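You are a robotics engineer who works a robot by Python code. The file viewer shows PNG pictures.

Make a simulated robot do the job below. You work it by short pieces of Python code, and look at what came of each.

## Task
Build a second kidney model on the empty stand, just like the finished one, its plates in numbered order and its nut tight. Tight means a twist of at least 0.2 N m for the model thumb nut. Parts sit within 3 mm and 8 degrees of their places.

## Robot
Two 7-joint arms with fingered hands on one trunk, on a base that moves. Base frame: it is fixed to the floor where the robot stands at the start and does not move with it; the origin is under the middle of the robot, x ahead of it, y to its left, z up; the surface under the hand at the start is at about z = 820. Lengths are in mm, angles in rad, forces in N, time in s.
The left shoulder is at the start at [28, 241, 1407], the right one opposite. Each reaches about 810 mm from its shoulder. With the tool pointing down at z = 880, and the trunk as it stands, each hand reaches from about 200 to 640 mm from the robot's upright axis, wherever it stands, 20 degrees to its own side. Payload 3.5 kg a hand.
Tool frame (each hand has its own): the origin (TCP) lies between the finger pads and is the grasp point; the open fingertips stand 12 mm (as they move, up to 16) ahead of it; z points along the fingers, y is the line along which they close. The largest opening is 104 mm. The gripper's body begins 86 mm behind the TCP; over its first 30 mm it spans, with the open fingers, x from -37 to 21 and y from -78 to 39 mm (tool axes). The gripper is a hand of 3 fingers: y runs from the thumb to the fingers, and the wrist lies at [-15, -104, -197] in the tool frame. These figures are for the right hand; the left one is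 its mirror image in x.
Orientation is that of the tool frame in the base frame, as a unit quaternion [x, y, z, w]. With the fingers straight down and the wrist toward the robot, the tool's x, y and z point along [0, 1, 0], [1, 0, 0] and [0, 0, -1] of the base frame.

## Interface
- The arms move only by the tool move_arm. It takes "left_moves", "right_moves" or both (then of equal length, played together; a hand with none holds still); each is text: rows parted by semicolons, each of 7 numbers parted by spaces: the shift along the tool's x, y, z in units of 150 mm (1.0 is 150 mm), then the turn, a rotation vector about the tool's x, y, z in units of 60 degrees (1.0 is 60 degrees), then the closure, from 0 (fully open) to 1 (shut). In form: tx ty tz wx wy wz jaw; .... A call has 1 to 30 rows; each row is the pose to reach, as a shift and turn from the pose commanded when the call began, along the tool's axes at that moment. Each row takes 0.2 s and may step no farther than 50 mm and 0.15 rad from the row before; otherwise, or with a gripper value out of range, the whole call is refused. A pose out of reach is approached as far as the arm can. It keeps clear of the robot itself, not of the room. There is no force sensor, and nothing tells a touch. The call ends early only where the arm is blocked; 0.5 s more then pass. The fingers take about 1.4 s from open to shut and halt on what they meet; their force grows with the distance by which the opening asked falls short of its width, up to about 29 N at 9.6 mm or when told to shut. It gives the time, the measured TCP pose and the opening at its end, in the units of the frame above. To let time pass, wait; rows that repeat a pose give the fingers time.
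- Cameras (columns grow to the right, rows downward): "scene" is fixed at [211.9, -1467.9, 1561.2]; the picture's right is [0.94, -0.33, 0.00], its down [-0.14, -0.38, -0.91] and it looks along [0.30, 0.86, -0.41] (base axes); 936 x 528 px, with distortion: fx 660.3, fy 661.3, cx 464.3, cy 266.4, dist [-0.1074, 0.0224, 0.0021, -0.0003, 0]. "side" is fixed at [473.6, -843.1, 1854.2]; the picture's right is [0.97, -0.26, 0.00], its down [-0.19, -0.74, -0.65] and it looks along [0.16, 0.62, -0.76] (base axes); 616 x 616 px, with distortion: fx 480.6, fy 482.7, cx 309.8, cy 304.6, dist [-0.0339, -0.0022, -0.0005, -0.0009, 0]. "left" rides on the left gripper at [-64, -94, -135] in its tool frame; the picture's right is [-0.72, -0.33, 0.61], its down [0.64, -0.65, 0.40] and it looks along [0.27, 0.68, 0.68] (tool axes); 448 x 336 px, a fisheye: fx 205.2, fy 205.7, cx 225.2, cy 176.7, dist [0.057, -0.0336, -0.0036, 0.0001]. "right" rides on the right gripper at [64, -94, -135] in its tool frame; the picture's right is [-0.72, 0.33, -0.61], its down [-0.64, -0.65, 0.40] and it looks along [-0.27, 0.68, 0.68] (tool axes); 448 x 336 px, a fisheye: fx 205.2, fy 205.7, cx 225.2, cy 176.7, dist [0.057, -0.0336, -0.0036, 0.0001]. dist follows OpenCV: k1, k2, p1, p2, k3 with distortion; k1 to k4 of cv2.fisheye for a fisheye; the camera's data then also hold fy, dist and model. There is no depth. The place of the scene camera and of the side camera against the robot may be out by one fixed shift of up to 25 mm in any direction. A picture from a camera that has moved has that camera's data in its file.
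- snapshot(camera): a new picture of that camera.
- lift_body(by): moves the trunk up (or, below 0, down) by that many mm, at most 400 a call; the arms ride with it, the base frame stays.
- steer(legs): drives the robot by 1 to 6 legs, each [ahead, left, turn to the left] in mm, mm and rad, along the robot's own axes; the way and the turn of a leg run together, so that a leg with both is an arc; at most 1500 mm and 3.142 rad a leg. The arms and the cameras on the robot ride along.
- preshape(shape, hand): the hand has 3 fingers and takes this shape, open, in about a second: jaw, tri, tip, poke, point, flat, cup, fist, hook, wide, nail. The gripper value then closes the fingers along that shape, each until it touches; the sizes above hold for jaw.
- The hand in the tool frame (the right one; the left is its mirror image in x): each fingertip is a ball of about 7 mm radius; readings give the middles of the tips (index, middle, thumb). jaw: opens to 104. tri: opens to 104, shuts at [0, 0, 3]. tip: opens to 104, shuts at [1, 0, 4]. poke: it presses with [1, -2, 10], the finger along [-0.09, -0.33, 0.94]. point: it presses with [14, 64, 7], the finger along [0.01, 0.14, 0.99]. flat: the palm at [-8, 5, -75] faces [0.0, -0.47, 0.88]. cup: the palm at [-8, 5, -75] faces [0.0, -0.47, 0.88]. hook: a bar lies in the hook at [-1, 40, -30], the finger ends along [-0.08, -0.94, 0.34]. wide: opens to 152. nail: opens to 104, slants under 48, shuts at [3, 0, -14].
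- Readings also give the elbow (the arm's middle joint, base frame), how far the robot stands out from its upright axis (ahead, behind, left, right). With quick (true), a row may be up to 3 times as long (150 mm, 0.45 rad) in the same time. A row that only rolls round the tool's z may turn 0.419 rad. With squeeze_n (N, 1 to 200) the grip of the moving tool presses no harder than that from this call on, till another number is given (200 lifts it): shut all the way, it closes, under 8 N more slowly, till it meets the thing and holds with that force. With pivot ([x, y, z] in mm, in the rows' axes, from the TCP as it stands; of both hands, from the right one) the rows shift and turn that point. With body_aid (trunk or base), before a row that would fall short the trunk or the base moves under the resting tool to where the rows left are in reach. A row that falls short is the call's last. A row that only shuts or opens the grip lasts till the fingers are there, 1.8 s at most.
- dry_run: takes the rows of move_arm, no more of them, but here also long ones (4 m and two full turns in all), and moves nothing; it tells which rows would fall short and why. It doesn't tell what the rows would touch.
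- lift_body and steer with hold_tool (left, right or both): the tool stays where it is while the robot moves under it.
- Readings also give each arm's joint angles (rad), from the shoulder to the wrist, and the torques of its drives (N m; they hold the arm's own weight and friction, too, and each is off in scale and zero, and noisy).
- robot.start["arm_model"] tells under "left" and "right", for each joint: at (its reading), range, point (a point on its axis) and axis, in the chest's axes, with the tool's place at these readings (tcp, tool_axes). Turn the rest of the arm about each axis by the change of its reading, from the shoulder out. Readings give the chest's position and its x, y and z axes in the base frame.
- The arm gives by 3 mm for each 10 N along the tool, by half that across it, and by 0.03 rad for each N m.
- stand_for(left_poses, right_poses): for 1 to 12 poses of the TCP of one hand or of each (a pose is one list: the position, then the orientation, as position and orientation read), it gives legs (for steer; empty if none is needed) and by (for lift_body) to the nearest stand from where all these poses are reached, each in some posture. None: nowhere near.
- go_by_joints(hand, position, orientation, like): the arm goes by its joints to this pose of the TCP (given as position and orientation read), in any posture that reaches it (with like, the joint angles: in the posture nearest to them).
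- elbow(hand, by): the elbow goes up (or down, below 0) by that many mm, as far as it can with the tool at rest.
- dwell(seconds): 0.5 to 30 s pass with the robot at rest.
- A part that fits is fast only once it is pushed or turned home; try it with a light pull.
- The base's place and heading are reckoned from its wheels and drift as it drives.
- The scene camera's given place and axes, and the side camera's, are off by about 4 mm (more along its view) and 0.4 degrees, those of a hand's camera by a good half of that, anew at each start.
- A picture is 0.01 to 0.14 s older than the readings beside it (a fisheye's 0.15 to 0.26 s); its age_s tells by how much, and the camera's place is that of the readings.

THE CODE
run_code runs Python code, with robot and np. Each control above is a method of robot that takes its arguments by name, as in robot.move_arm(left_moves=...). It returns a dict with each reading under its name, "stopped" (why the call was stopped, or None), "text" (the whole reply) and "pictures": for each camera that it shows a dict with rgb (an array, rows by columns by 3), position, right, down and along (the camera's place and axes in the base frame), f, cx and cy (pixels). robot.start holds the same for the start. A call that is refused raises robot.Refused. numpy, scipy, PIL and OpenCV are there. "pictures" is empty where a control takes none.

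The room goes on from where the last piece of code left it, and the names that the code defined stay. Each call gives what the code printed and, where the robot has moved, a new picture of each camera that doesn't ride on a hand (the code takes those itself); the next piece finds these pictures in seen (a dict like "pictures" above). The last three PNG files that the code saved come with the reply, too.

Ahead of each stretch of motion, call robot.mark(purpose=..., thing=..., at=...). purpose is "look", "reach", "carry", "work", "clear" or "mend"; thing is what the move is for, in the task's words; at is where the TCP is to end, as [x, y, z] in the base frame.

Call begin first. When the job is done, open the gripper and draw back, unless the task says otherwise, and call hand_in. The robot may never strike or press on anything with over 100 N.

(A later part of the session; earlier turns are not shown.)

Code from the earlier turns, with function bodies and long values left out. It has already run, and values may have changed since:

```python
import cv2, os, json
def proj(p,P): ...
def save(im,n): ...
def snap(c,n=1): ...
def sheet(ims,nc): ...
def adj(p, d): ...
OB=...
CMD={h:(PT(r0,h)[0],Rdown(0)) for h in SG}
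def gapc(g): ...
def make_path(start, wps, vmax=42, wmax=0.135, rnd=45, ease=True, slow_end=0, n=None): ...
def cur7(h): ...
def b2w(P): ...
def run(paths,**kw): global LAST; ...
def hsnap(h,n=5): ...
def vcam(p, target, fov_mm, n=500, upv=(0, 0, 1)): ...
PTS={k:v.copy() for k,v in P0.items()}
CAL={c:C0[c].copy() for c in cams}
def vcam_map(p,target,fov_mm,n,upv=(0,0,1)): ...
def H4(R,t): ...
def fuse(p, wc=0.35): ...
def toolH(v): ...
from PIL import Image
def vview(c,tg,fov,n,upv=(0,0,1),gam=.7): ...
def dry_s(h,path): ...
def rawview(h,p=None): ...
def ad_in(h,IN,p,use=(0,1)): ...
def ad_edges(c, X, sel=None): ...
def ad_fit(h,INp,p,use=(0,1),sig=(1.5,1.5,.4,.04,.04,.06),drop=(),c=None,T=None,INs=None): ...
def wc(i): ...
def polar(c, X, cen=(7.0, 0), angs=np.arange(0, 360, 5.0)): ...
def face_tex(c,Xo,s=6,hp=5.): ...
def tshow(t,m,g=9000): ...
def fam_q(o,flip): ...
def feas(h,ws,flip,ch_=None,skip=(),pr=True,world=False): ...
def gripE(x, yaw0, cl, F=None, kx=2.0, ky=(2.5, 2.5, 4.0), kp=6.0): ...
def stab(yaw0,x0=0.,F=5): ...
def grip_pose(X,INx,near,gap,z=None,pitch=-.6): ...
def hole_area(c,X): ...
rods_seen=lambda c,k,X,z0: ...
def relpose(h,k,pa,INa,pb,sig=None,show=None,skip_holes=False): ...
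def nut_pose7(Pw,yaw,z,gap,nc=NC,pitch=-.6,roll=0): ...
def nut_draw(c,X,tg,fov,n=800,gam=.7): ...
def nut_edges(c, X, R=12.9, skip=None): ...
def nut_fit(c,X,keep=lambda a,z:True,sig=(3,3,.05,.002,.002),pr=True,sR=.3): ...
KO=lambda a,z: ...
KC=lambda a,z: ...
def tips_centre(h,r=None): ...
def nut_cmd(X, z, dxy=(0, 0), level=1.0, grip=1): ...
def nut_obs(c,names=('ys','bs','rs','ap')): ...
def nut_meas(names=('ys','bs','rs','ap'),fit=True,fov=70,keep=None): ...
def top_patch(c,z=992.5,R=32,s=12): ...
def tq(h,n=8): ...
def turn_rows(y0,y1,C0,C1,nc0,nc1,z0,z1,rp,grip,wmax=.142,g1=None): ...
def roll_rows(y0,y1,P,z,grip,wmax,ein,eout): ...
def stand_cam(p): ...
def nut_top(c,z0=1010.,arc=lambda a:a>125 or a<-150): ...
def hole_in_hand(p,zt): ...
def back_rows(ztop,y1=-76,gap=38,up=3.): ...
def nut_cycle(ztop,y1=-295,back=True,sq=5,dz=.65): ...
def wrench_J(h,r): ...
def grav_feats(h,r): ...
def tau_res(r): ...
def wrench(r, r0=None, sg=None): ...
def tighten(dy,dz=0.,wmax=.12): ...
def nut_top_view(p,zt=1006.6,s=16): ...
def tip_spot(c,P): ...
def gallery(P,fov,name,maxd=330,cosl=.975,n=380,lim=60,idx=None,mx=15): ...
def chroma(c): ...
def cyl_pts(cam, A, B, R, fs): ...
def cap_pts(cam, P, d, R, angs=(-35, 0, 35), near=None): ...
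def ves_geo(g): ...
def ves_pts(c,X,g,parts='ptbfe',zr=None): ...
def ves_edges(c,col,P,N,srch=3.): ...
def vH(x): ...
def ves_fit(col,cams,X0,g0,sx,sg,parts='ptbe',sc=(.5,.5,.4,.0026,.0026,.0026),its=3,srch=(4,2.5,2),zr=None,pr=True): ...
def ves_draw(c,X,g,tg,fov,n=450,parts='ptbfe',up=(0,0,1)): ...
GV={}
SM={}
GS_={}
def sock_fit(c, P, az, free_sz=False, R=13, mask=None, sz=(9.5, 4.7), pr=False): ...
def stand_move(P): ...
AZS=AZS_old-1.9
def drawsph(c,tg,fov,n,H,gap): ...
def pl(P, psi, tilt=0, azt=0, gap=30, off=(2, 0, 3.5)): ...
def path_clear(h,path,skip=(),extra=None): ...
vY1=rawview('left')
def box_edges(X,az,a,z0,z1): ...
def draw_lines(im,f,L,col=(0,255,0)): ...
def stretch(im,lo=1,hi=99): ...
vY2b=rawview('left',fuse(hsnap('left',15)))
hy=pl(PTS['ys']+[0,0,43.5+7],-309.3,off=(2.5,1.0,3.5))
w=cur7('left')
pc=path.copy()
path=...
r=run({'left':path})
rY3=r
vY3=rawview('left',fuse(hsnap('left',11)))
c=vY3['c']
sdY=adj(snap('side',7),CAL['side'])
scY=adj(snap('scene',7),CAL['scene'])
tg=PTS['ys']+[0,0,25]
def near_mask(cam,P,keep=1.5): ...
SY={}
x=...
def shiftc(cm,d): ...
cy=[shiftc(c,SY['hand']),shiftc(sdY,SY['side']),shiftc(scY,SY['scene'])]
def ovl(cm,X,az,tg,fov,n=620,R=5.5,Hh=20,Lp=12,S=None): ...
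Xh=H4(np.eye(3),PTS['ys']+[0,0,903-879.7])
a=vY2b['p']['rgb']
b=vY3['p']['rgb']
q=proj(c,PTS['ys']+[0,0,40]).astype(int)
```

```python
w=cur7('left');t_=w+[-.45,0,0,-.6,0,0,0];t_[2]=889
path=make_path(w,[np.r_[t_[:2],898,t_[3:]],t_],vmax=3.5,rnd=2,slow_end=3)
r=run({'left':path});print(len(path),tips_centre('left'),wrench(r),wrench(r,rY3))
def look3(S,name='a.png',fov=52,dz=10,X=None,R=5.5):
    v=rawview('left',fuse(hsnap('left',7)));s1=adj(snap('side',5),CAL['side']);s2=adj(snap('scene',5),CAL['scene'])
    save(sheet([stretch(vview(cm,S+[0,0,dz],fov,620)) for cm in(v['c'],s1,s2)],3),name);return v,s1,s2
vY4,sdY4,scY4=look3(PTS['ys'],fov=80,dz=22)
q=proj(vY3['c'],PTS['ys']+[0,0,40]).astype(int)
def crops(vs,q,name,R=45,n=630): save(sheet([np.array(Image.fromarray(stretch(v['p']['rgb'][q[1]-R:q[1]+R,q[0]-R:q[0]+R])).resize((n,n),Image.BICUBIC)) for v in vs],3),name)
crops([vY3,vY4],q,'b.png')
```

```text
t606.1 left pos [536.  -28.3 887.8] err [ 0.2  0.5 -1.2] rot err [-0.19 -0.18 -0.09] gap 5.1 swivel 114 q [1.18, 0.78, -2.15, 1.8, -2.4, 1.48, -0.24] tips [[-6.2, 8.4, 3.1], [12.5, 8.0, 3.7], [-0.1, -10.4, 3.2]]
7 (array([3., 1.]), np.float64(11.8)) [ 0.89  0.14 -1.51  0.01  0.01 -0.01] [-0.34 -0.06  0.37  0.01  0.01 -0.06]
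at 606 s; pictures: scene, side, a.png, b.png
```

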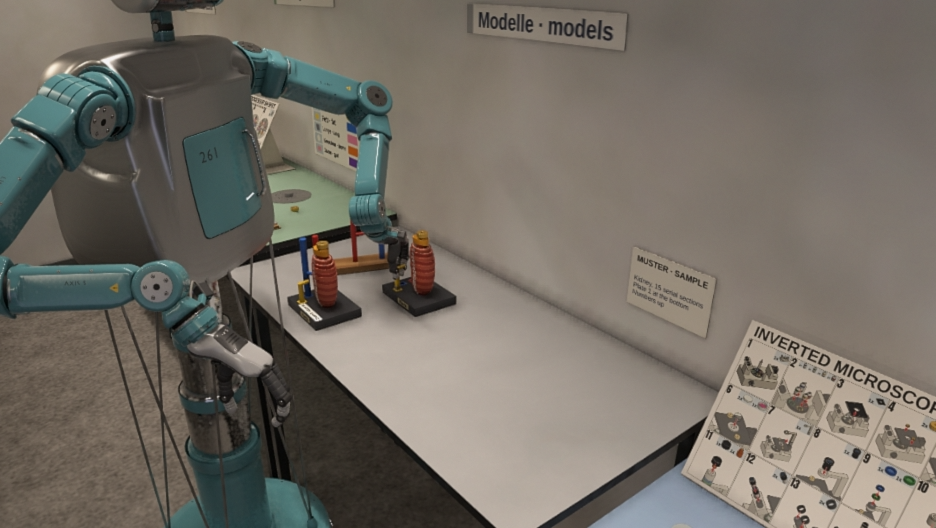

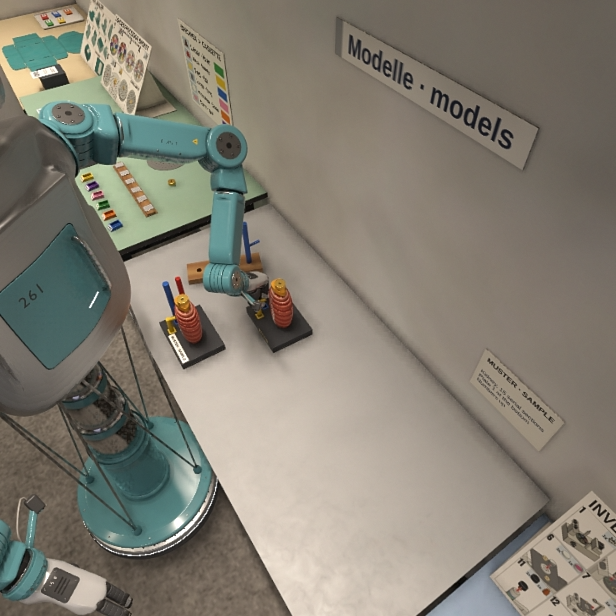

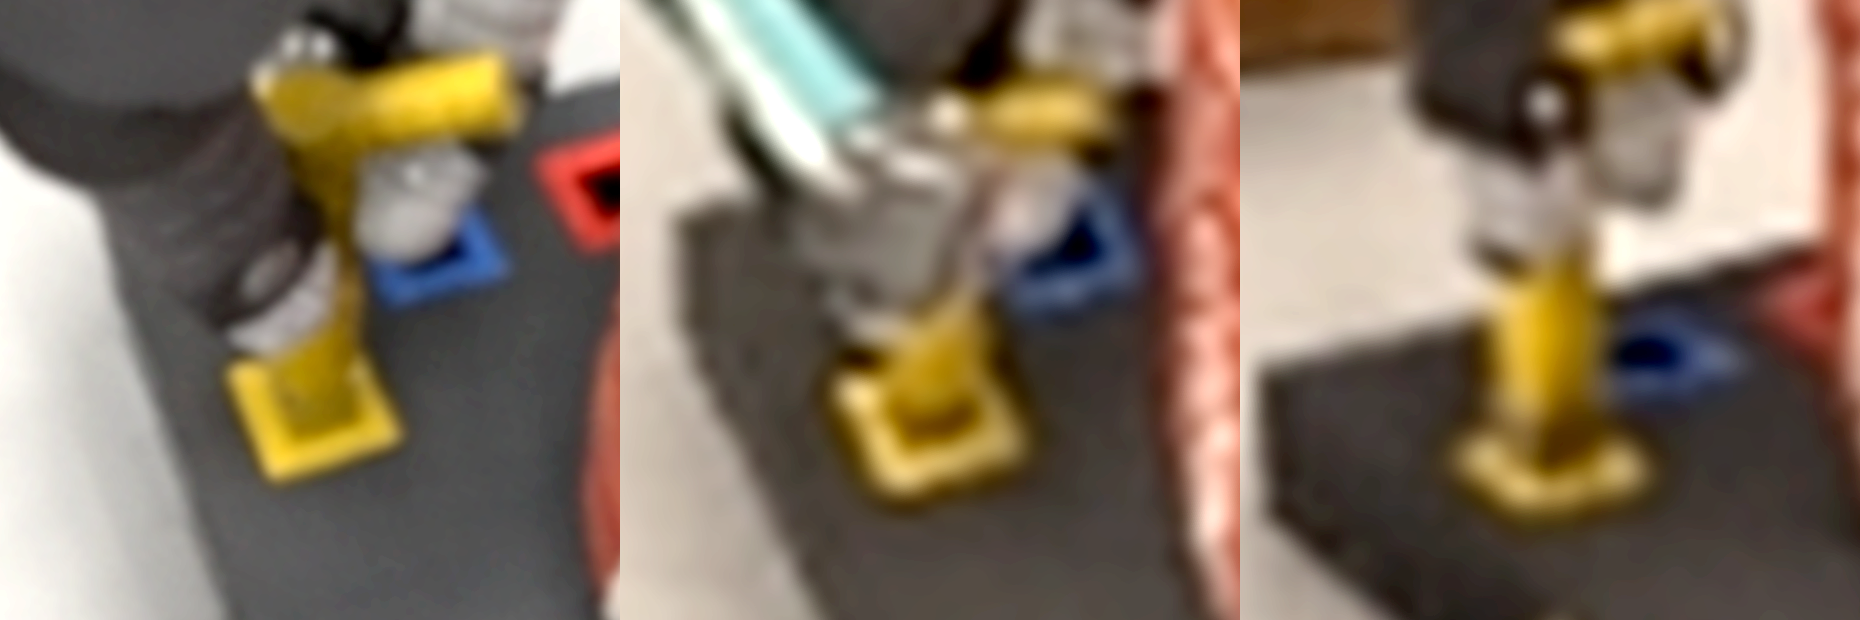

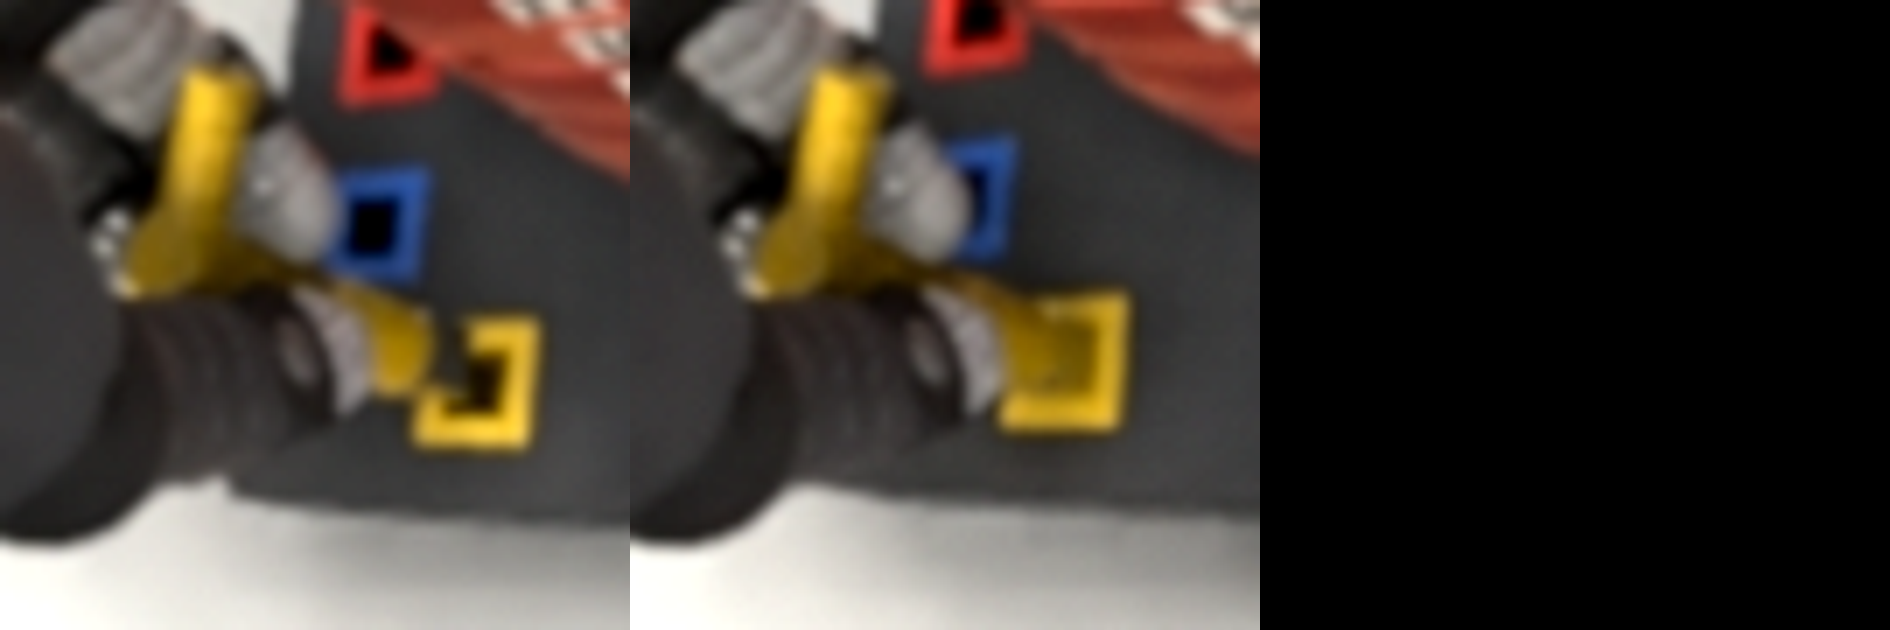

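```python
robot.mark(purpose='work',thing='yellow vessel',at=[*cur7('left')[:2],878.])
def down_to(z,v=3,ref=None,**kw):
    w=cur7('left');t_=w.copy();t_[2]=z;r=run({'left':make_path(w,[t_],vmax=v,ease=False)},**kw);print('z',z,'F',wrench(r),wrench(r,ref) if ref else '',tips_centre('left'));return r
r=down_to(880,ref=rY3,squeeze_n=18)
vY5,sdY5,scY5=look3(PTS['ys'],fov=80,dz=22);crops([vY3,vY4,vY5],q,'b.png')
```

```text
t607.2 left pos [536.  -28.3 880.5] err [0.2 0.5 0.5] rot err [-0.19 -0.18 -0.09] gap 4.1 swivel 114 q [1.16, 0.76, -2.15, 1.77, -2.41, 1.46, -0.24] tips [[-5.1, 5.6, 1.6], [10.7, 6.4, 4.0], [-1.0, -6.5, 1.8]]
z 880 F [ 0.5  -0.2  -0.85  0.01  0.01  0.02] [-0.72 -0.4   1.05  0.    0.01 -0.03] (array([3. , 1.6]), np.float64(9.1))
at 607 s; pictures: scene, side, a.png, b.png
```

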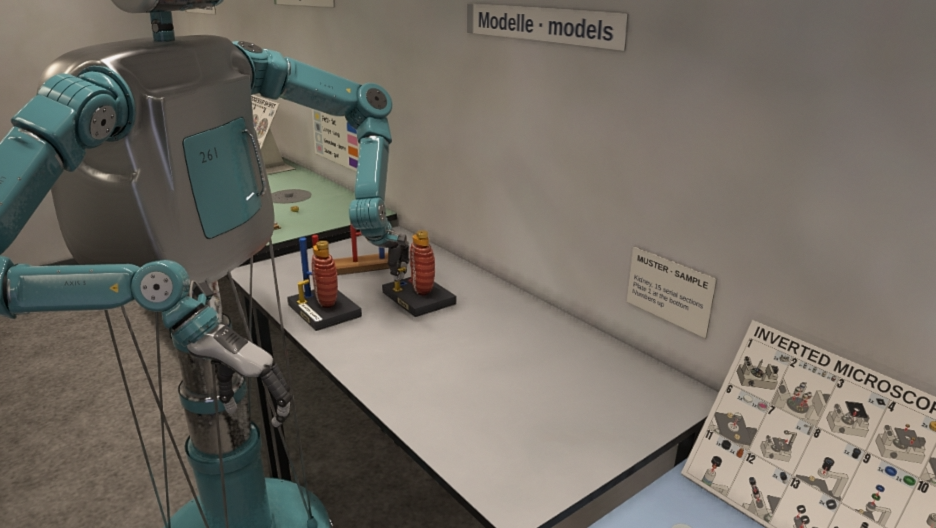

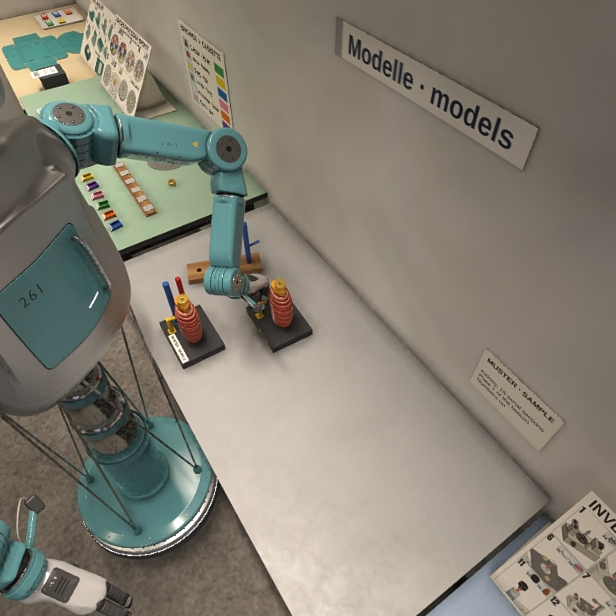

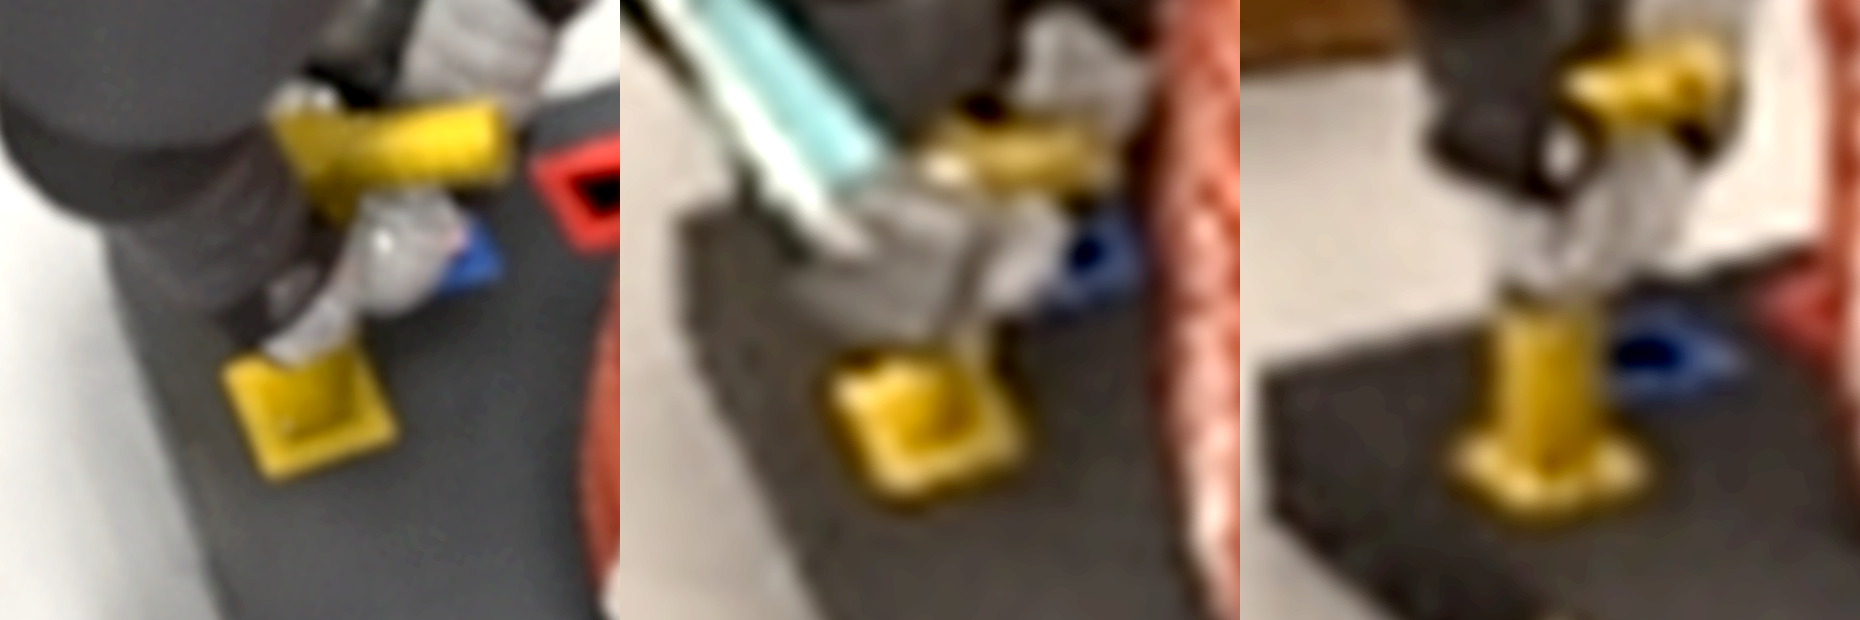

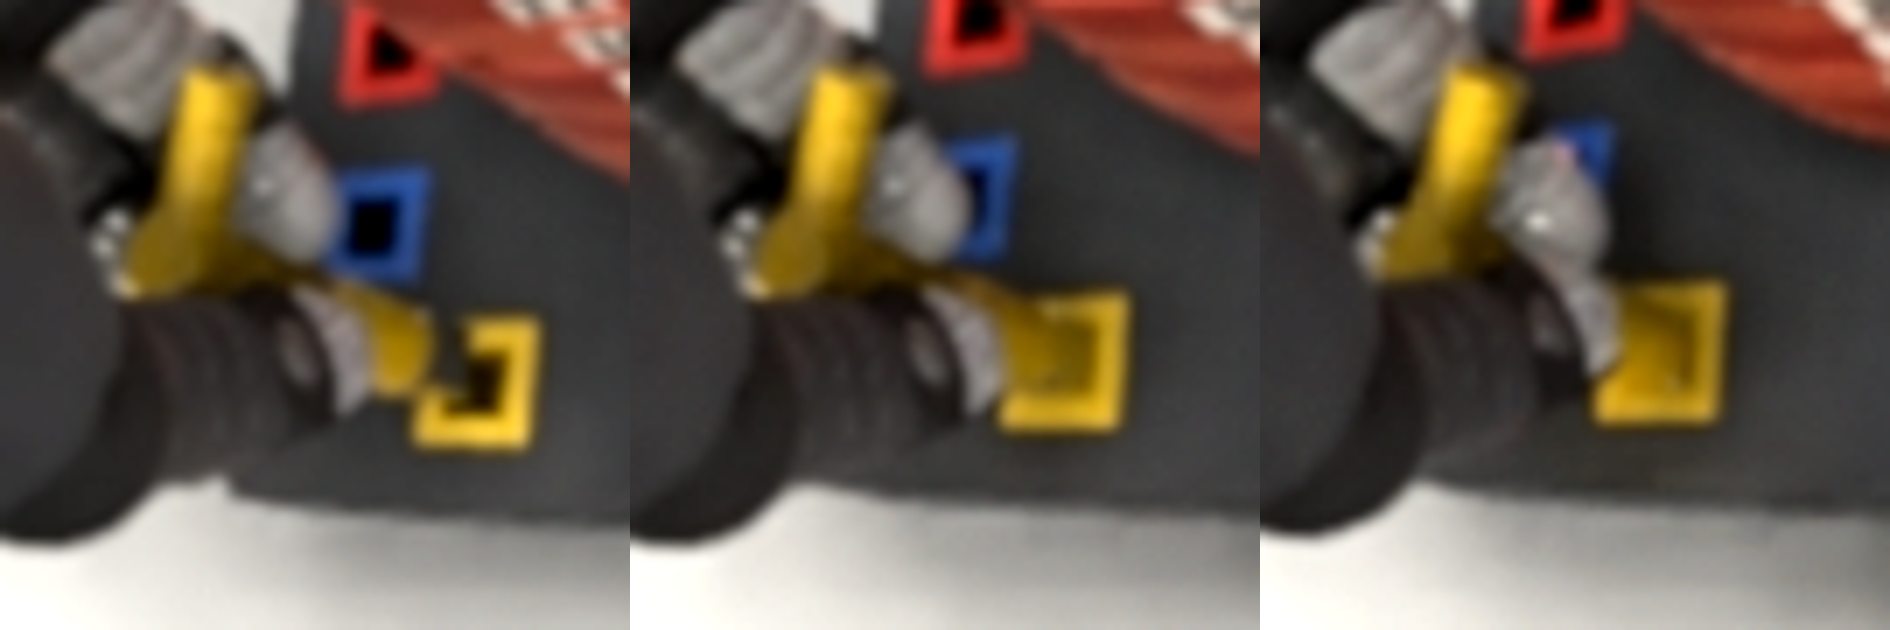

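```python
r=down_to(876,v=2,ref=rY3)
vY6,sdY6,scY6=look3(PTS['ys'],fov=80,dz=22);crops([vY4,vY5,vY6],q,'b.png')
```

```text
t608.1 left pos [535.8 -28.4 876.4] err [-0.   0.4  0.4] rot err [-0.19 -0.18 -0.09] gap 2.7 swivel 114 q [1.16, 0.76, -2.15, 1.75, -2.41, 1.45, -0.24] tips [[-5.3, 5.5, 2.4], [11.6, 6.3, 3.4], [-1.8, -4.4, 2.1]]
z 876 F [ 0.8   0.49 -2.99 -0.01  0.01  0.  ] [-0.42  0.28 -1.09 -0.01  0.01 -0.05] (array([3.3, 3. ]), np.float64(9.0))
at 608 s; pictures: scene, side, a.png, b.png
```

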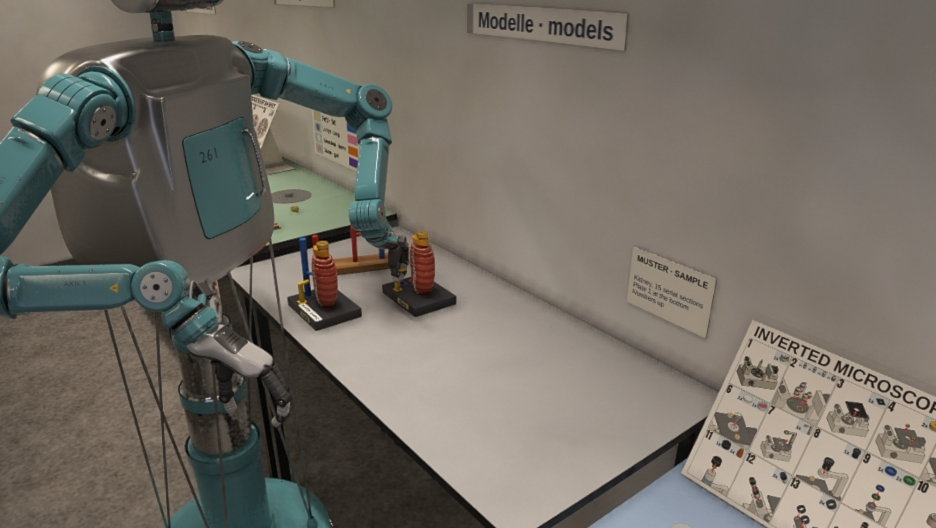

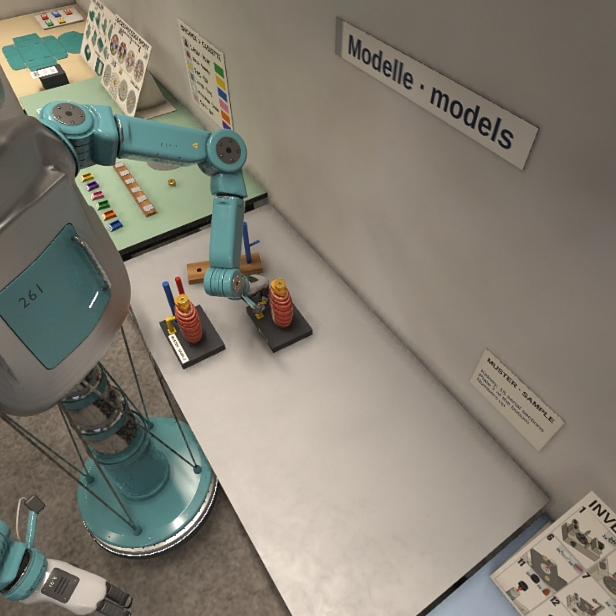

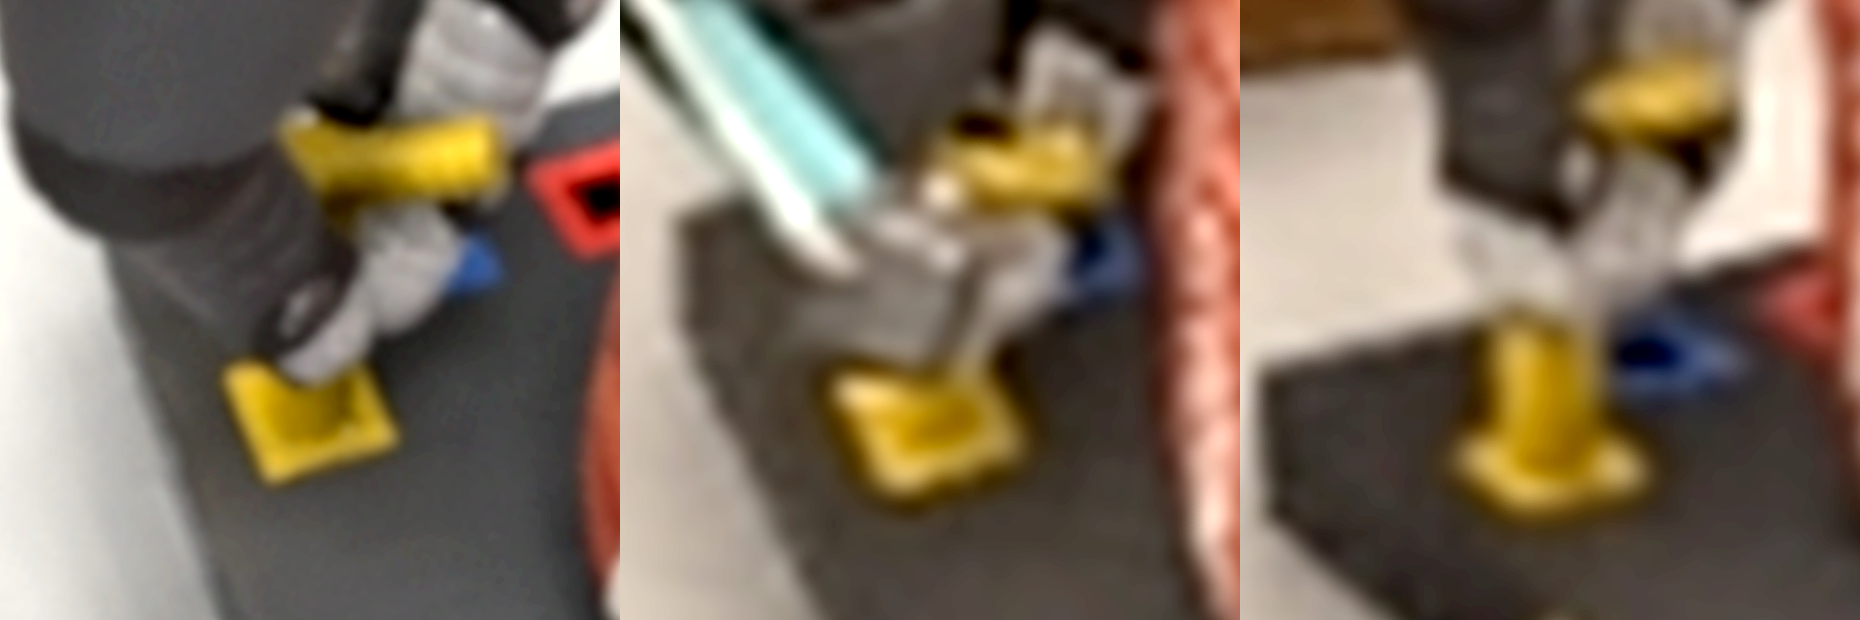

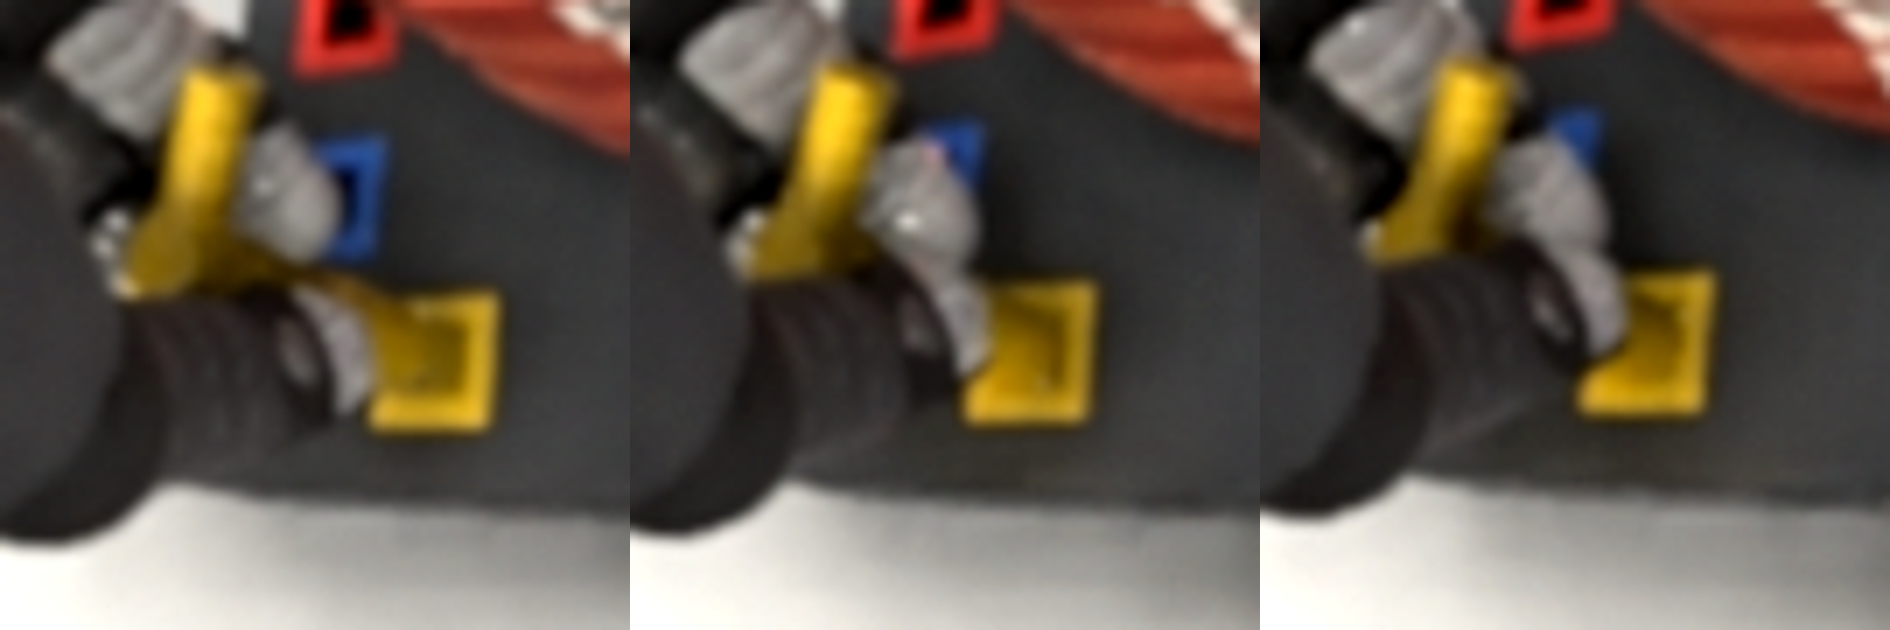

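```python
def yblob(cm,P,r=9,col='yel'):
    im=vcam(cm,P,2*r*1.5,90).astype(float);y=np.clip((im[...,0]+im[...,1])/2-im[...,2]-25,0,None) if col=='yel' else None
    s=(np.arange(90)+.5)/90*3*r-1.5*r;U,V=np.meshgrid(s,s);m=(np.abs(U)<4)&(np.abs(V)<r);return np.round([(y*V*m).sum()/(y*m).sum()],2)[0]
g=GV['yel'].copy();g[3]=60.4-73;g[1]=51;g[2]=47.4;A_,B_,d_=ves_geo(g);Pm=PTS['ys']+A_+d_*14
for nm,z,(v,s1,s2) in [('3',903,(vY3,sdY,scY)),('4',889,(vY4,sdY4,scY4)),('5',880,(vY5,sdY5,scY5)),('6',876,(vY6,sdY6,scY6))]:
    x=sock_fit(v['c'],PTS['ys'],106,False,mask=near_mask(v['c'],PTS['ys'],-6.5),sz=(9.65,4.8));ch_=shiftc(v['c'],x[:2]-PTS['ys'][:2]);out=[]
    for cm in(ch_,s1,s2):
        dz=z-880.
        for it in range(4):
            P=Pm+[0,0,dz];a=P-cm['position'];dz-=yblob(cm,P,7)/np.sqrt(1-(a[2]/np.linalg.norm(a))**2)
        out.append(round(dz,2))
    print(nm,z,out,(x[:2]-PTS['ys'][:2]).round(2))
gs=GS_['yel'];A2,B2,d2=ves_geo(gs);out=[]
for cm in(sdY6,scY6):
    dz=0
    for it in range(4):
        P=SM['yel'][:3,3]+A2+d2*14+[0,0,dz];a=P-cm['position'];dz-=yblob(cm,P,7)/np.sqrt(1-(a[2]/np.linalg.norm(a))**2)
    out.append(round(dz,2))
print('sample',out,(A2+d2*14)[2],(A_+d_*14)[2])
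save(sheet([vview(cm,P+[0,0,28],90,620) for cm in(scY6,sdY6) for P in(SM['yel'][:3,3],PTS['ys'])],2),'a.png')
```

```text
3 903 [np.float64(23.9), np.float64(22.64), np.float64(22.63)] [-0.12 -1.06]
4 889 [np.float64(10.89), np.float64(9.79), np.float64(9.47)] [ 0.23 -0.54]
5 880 [np.float64(1.55), np.float64(1.29), np.float64(1.34)] [-0.41  0.57]
6 876 [np.float64(-0.92), np.float64(-0.76), np.float64(-0.8)] [-0.29  0.01]
sample [np.float64(2.67), np.float64(0.56)] 52.716335821790736 52.51585579277974
at 608 s; pictures: a.png
```

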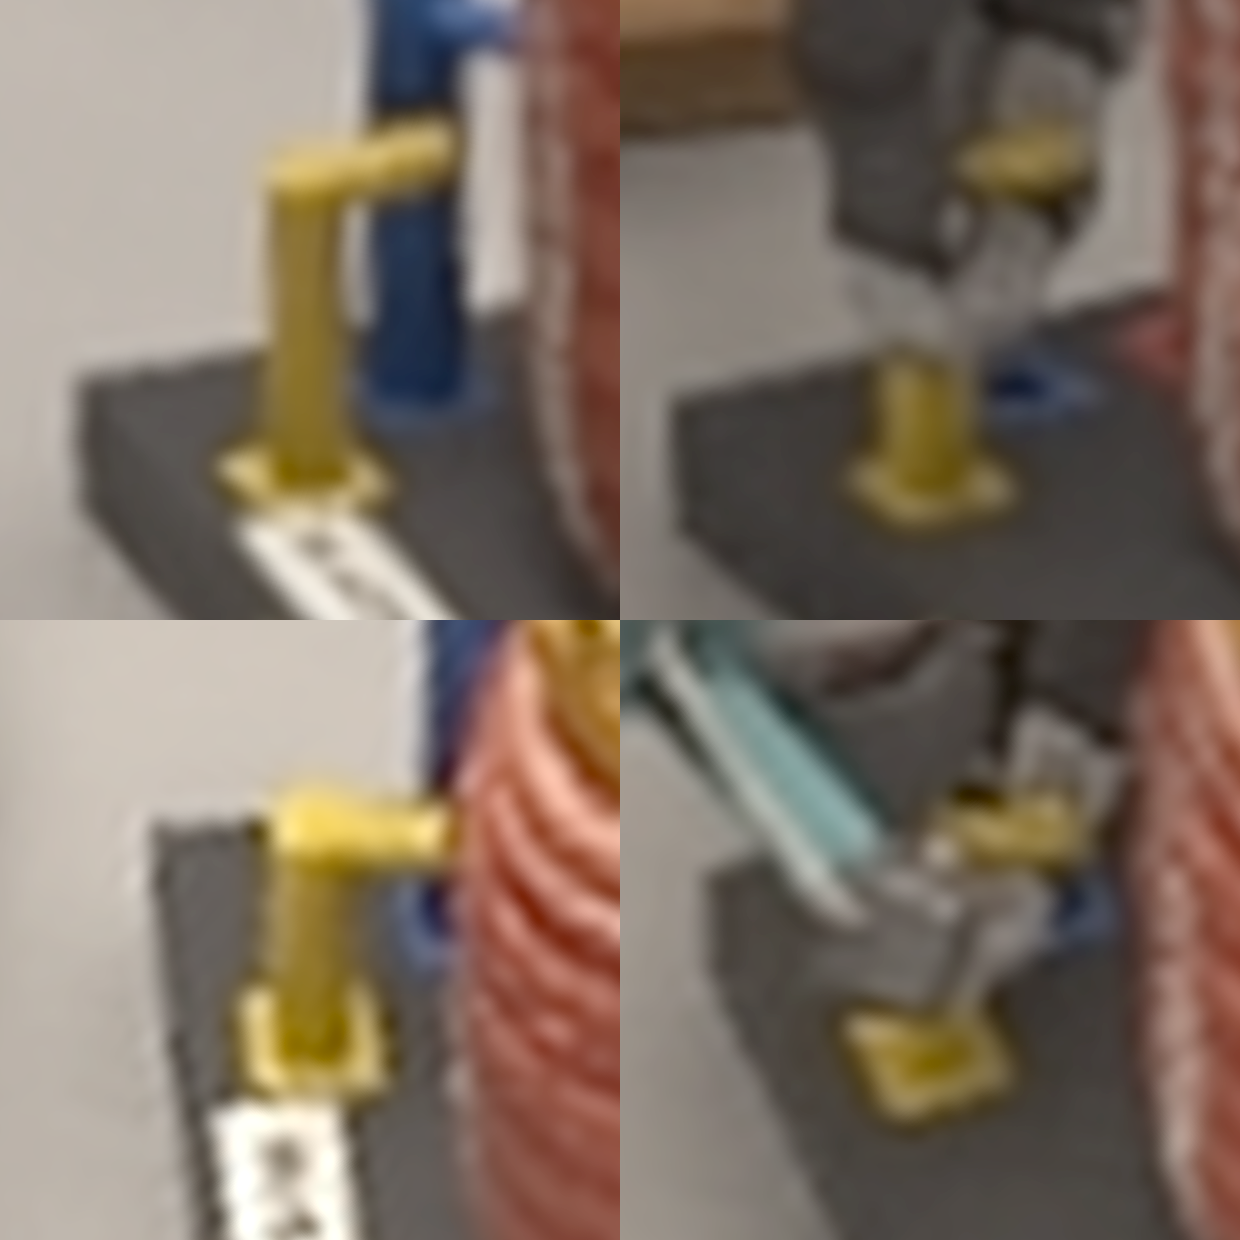

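```python
def yh(v,s1,s2,dz0=0):
    x=sock_fit(v['c'],PTS['ys'],106,False,mask=near_mask(v['c'],PTS['ys'],-6.5),sz=(9.65,4.8));ch_=shiftc(v['c'],x[:2]-PTS['ys'][:2]);out=[]
    for cm in(ch_,s1,s2):
        dz=dz0
        for it in range(4):
            P=Pm+[0,0,dz];a=P-cm['position'];dz-=yblob(cm,P,7)/np.sqrt(1-(a[2]/np.linalg.norm(a))**2)
        out.append(round(float(dz),2))
    print('height',out)
r=down_to(872,v=2,ref=rY3)
vY7,sdY7,scY7=look3(PTS['ys'],fov=80,dz=22);crops([vY5,vY6,vY7],q,'b.png');yh(vY7,sdY7,scY7)
```

```text
t609.0 left pos [536.7 -28.6 875.5] err [0.9 0.2 3.5] rot err [ 0.22 -0.08 -0.09] gap 2.0 swivel 115 q [1.15, 0.75, -2.15, 1.74, -2.41, 1.45, -0.24] tips [[-6.0, 4.9, 2.1], [10.8, 6.2, 2.8], [-3.8, -2.7, 0.9]]
z 872 F [  2.87  -2.72 -12.39  -0.01   0.04   0.09] [  1.65  -2.93 -10.49  -0.01   0.04   0.04] (array([2.6, 3.3]), np.float64(8.7))
height [-1.04, -0.18, -0.2]
at 609 s; pictures: scene, side, a.png, b.png
```

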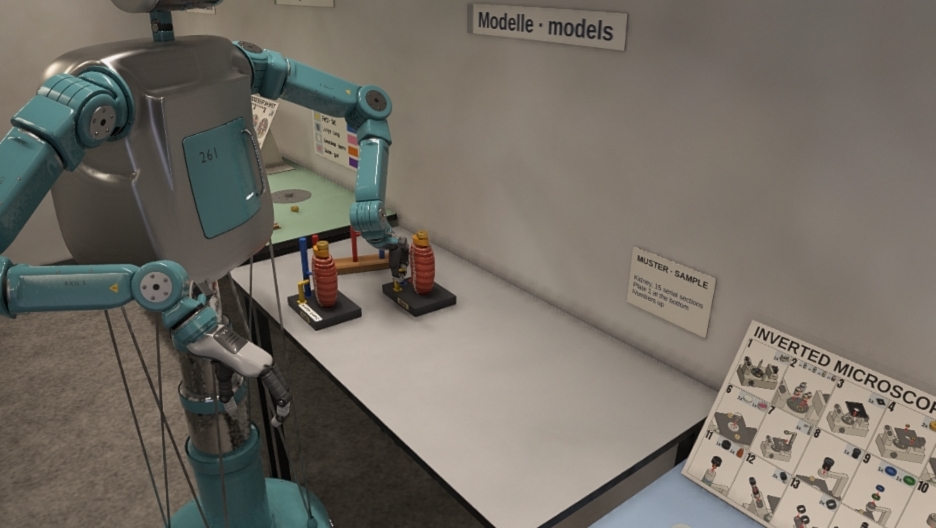

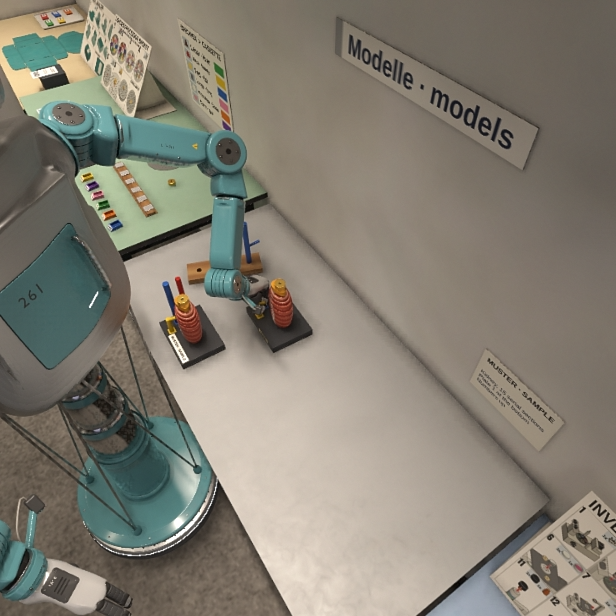

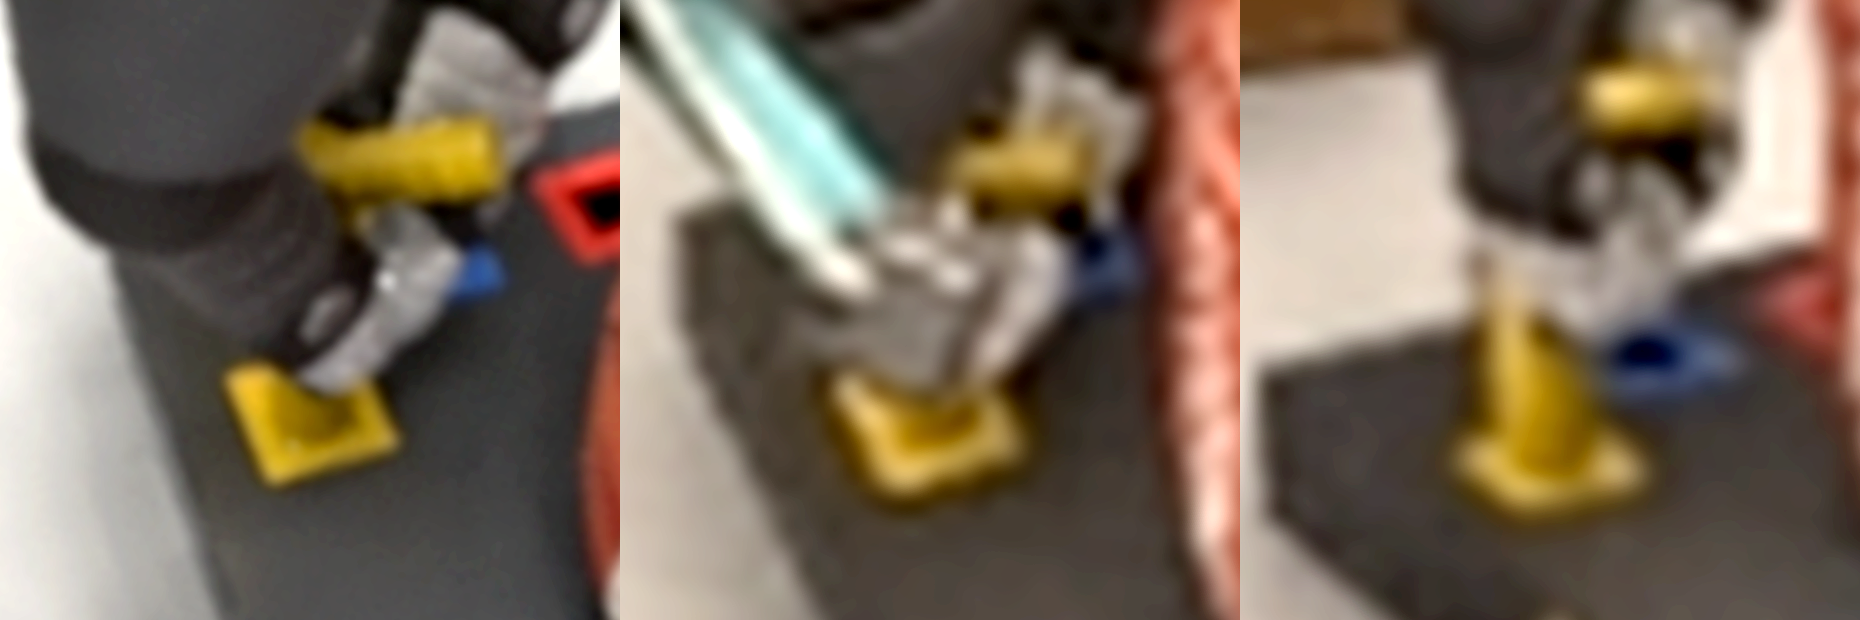

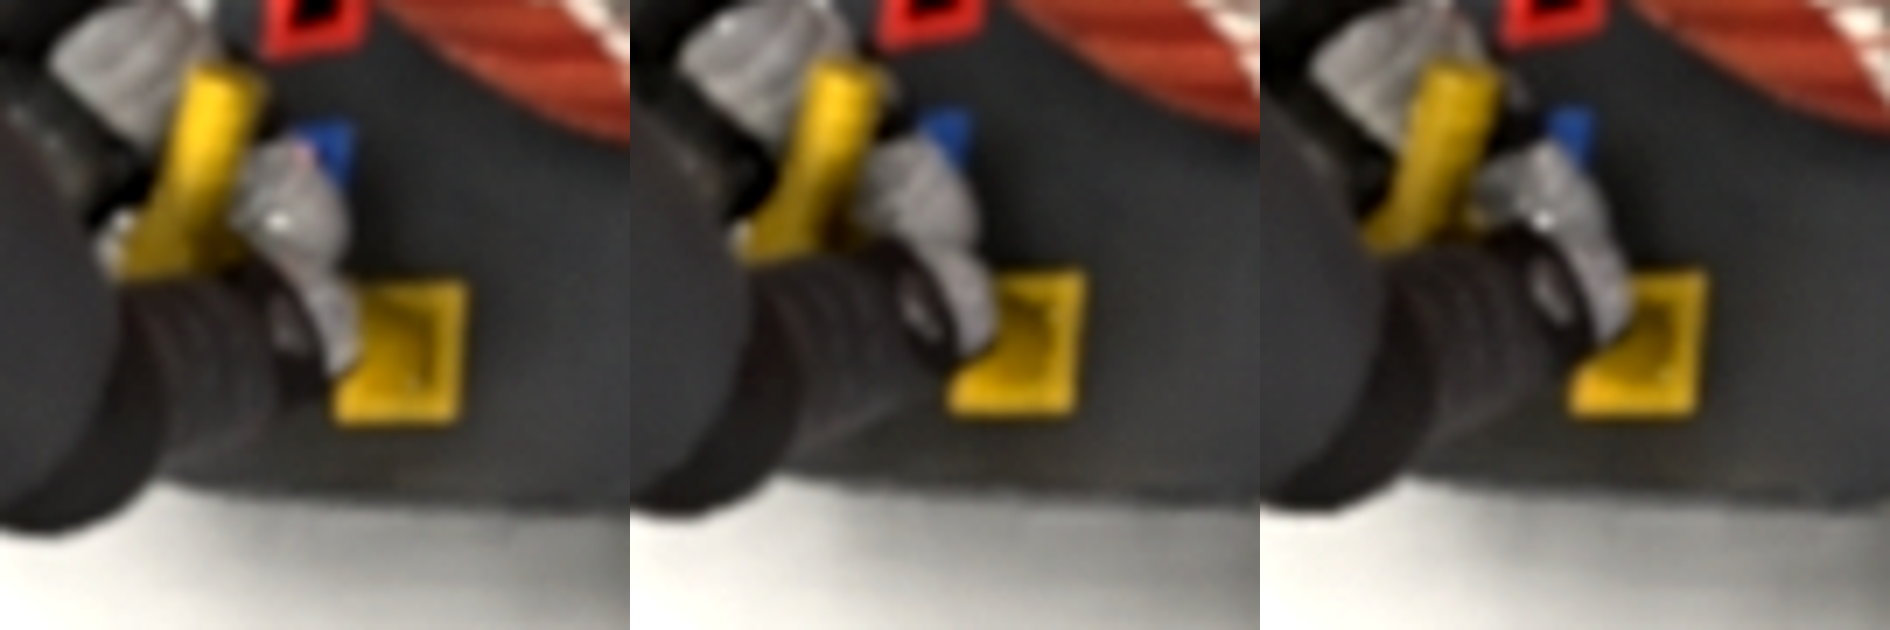

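```python
r=down_to(880,v=2,ref=rY3,squeeze_n=8)
vY8,sdY8,scY8=look3(PTS['ys'],fov=80,dz=22);crops([vY6,vY7,vY8],q,'b.png');yh(vY8,sdY8,scY8)
```

```text
t610.3 left pos [535.7 -29.1 879.5] err [-0.1 -0.3 -0.5] rot err [-0.25 -0.03 -0.09] gap 1.6 swivel 114 q [1.16, 0.76, -2.15, 1.76, -2.41, 1.46, -0.24] tips [[-6.2, 3.9, 1.1], [10.9, 8.3, 5.4], [-2.9, -4.1, 0.8]]
z 880 F [-0.13  0.43  2.14 -0.    0.01  0.02] [-1.35  0.23  4.03 -0.01  0.02 -0.03] (array([3.1, 3.1]), np.float64(9.4))
height [3.44, 4.37, 3.93]
at 610 s; pictures: scene, side, a.png, b.png
```

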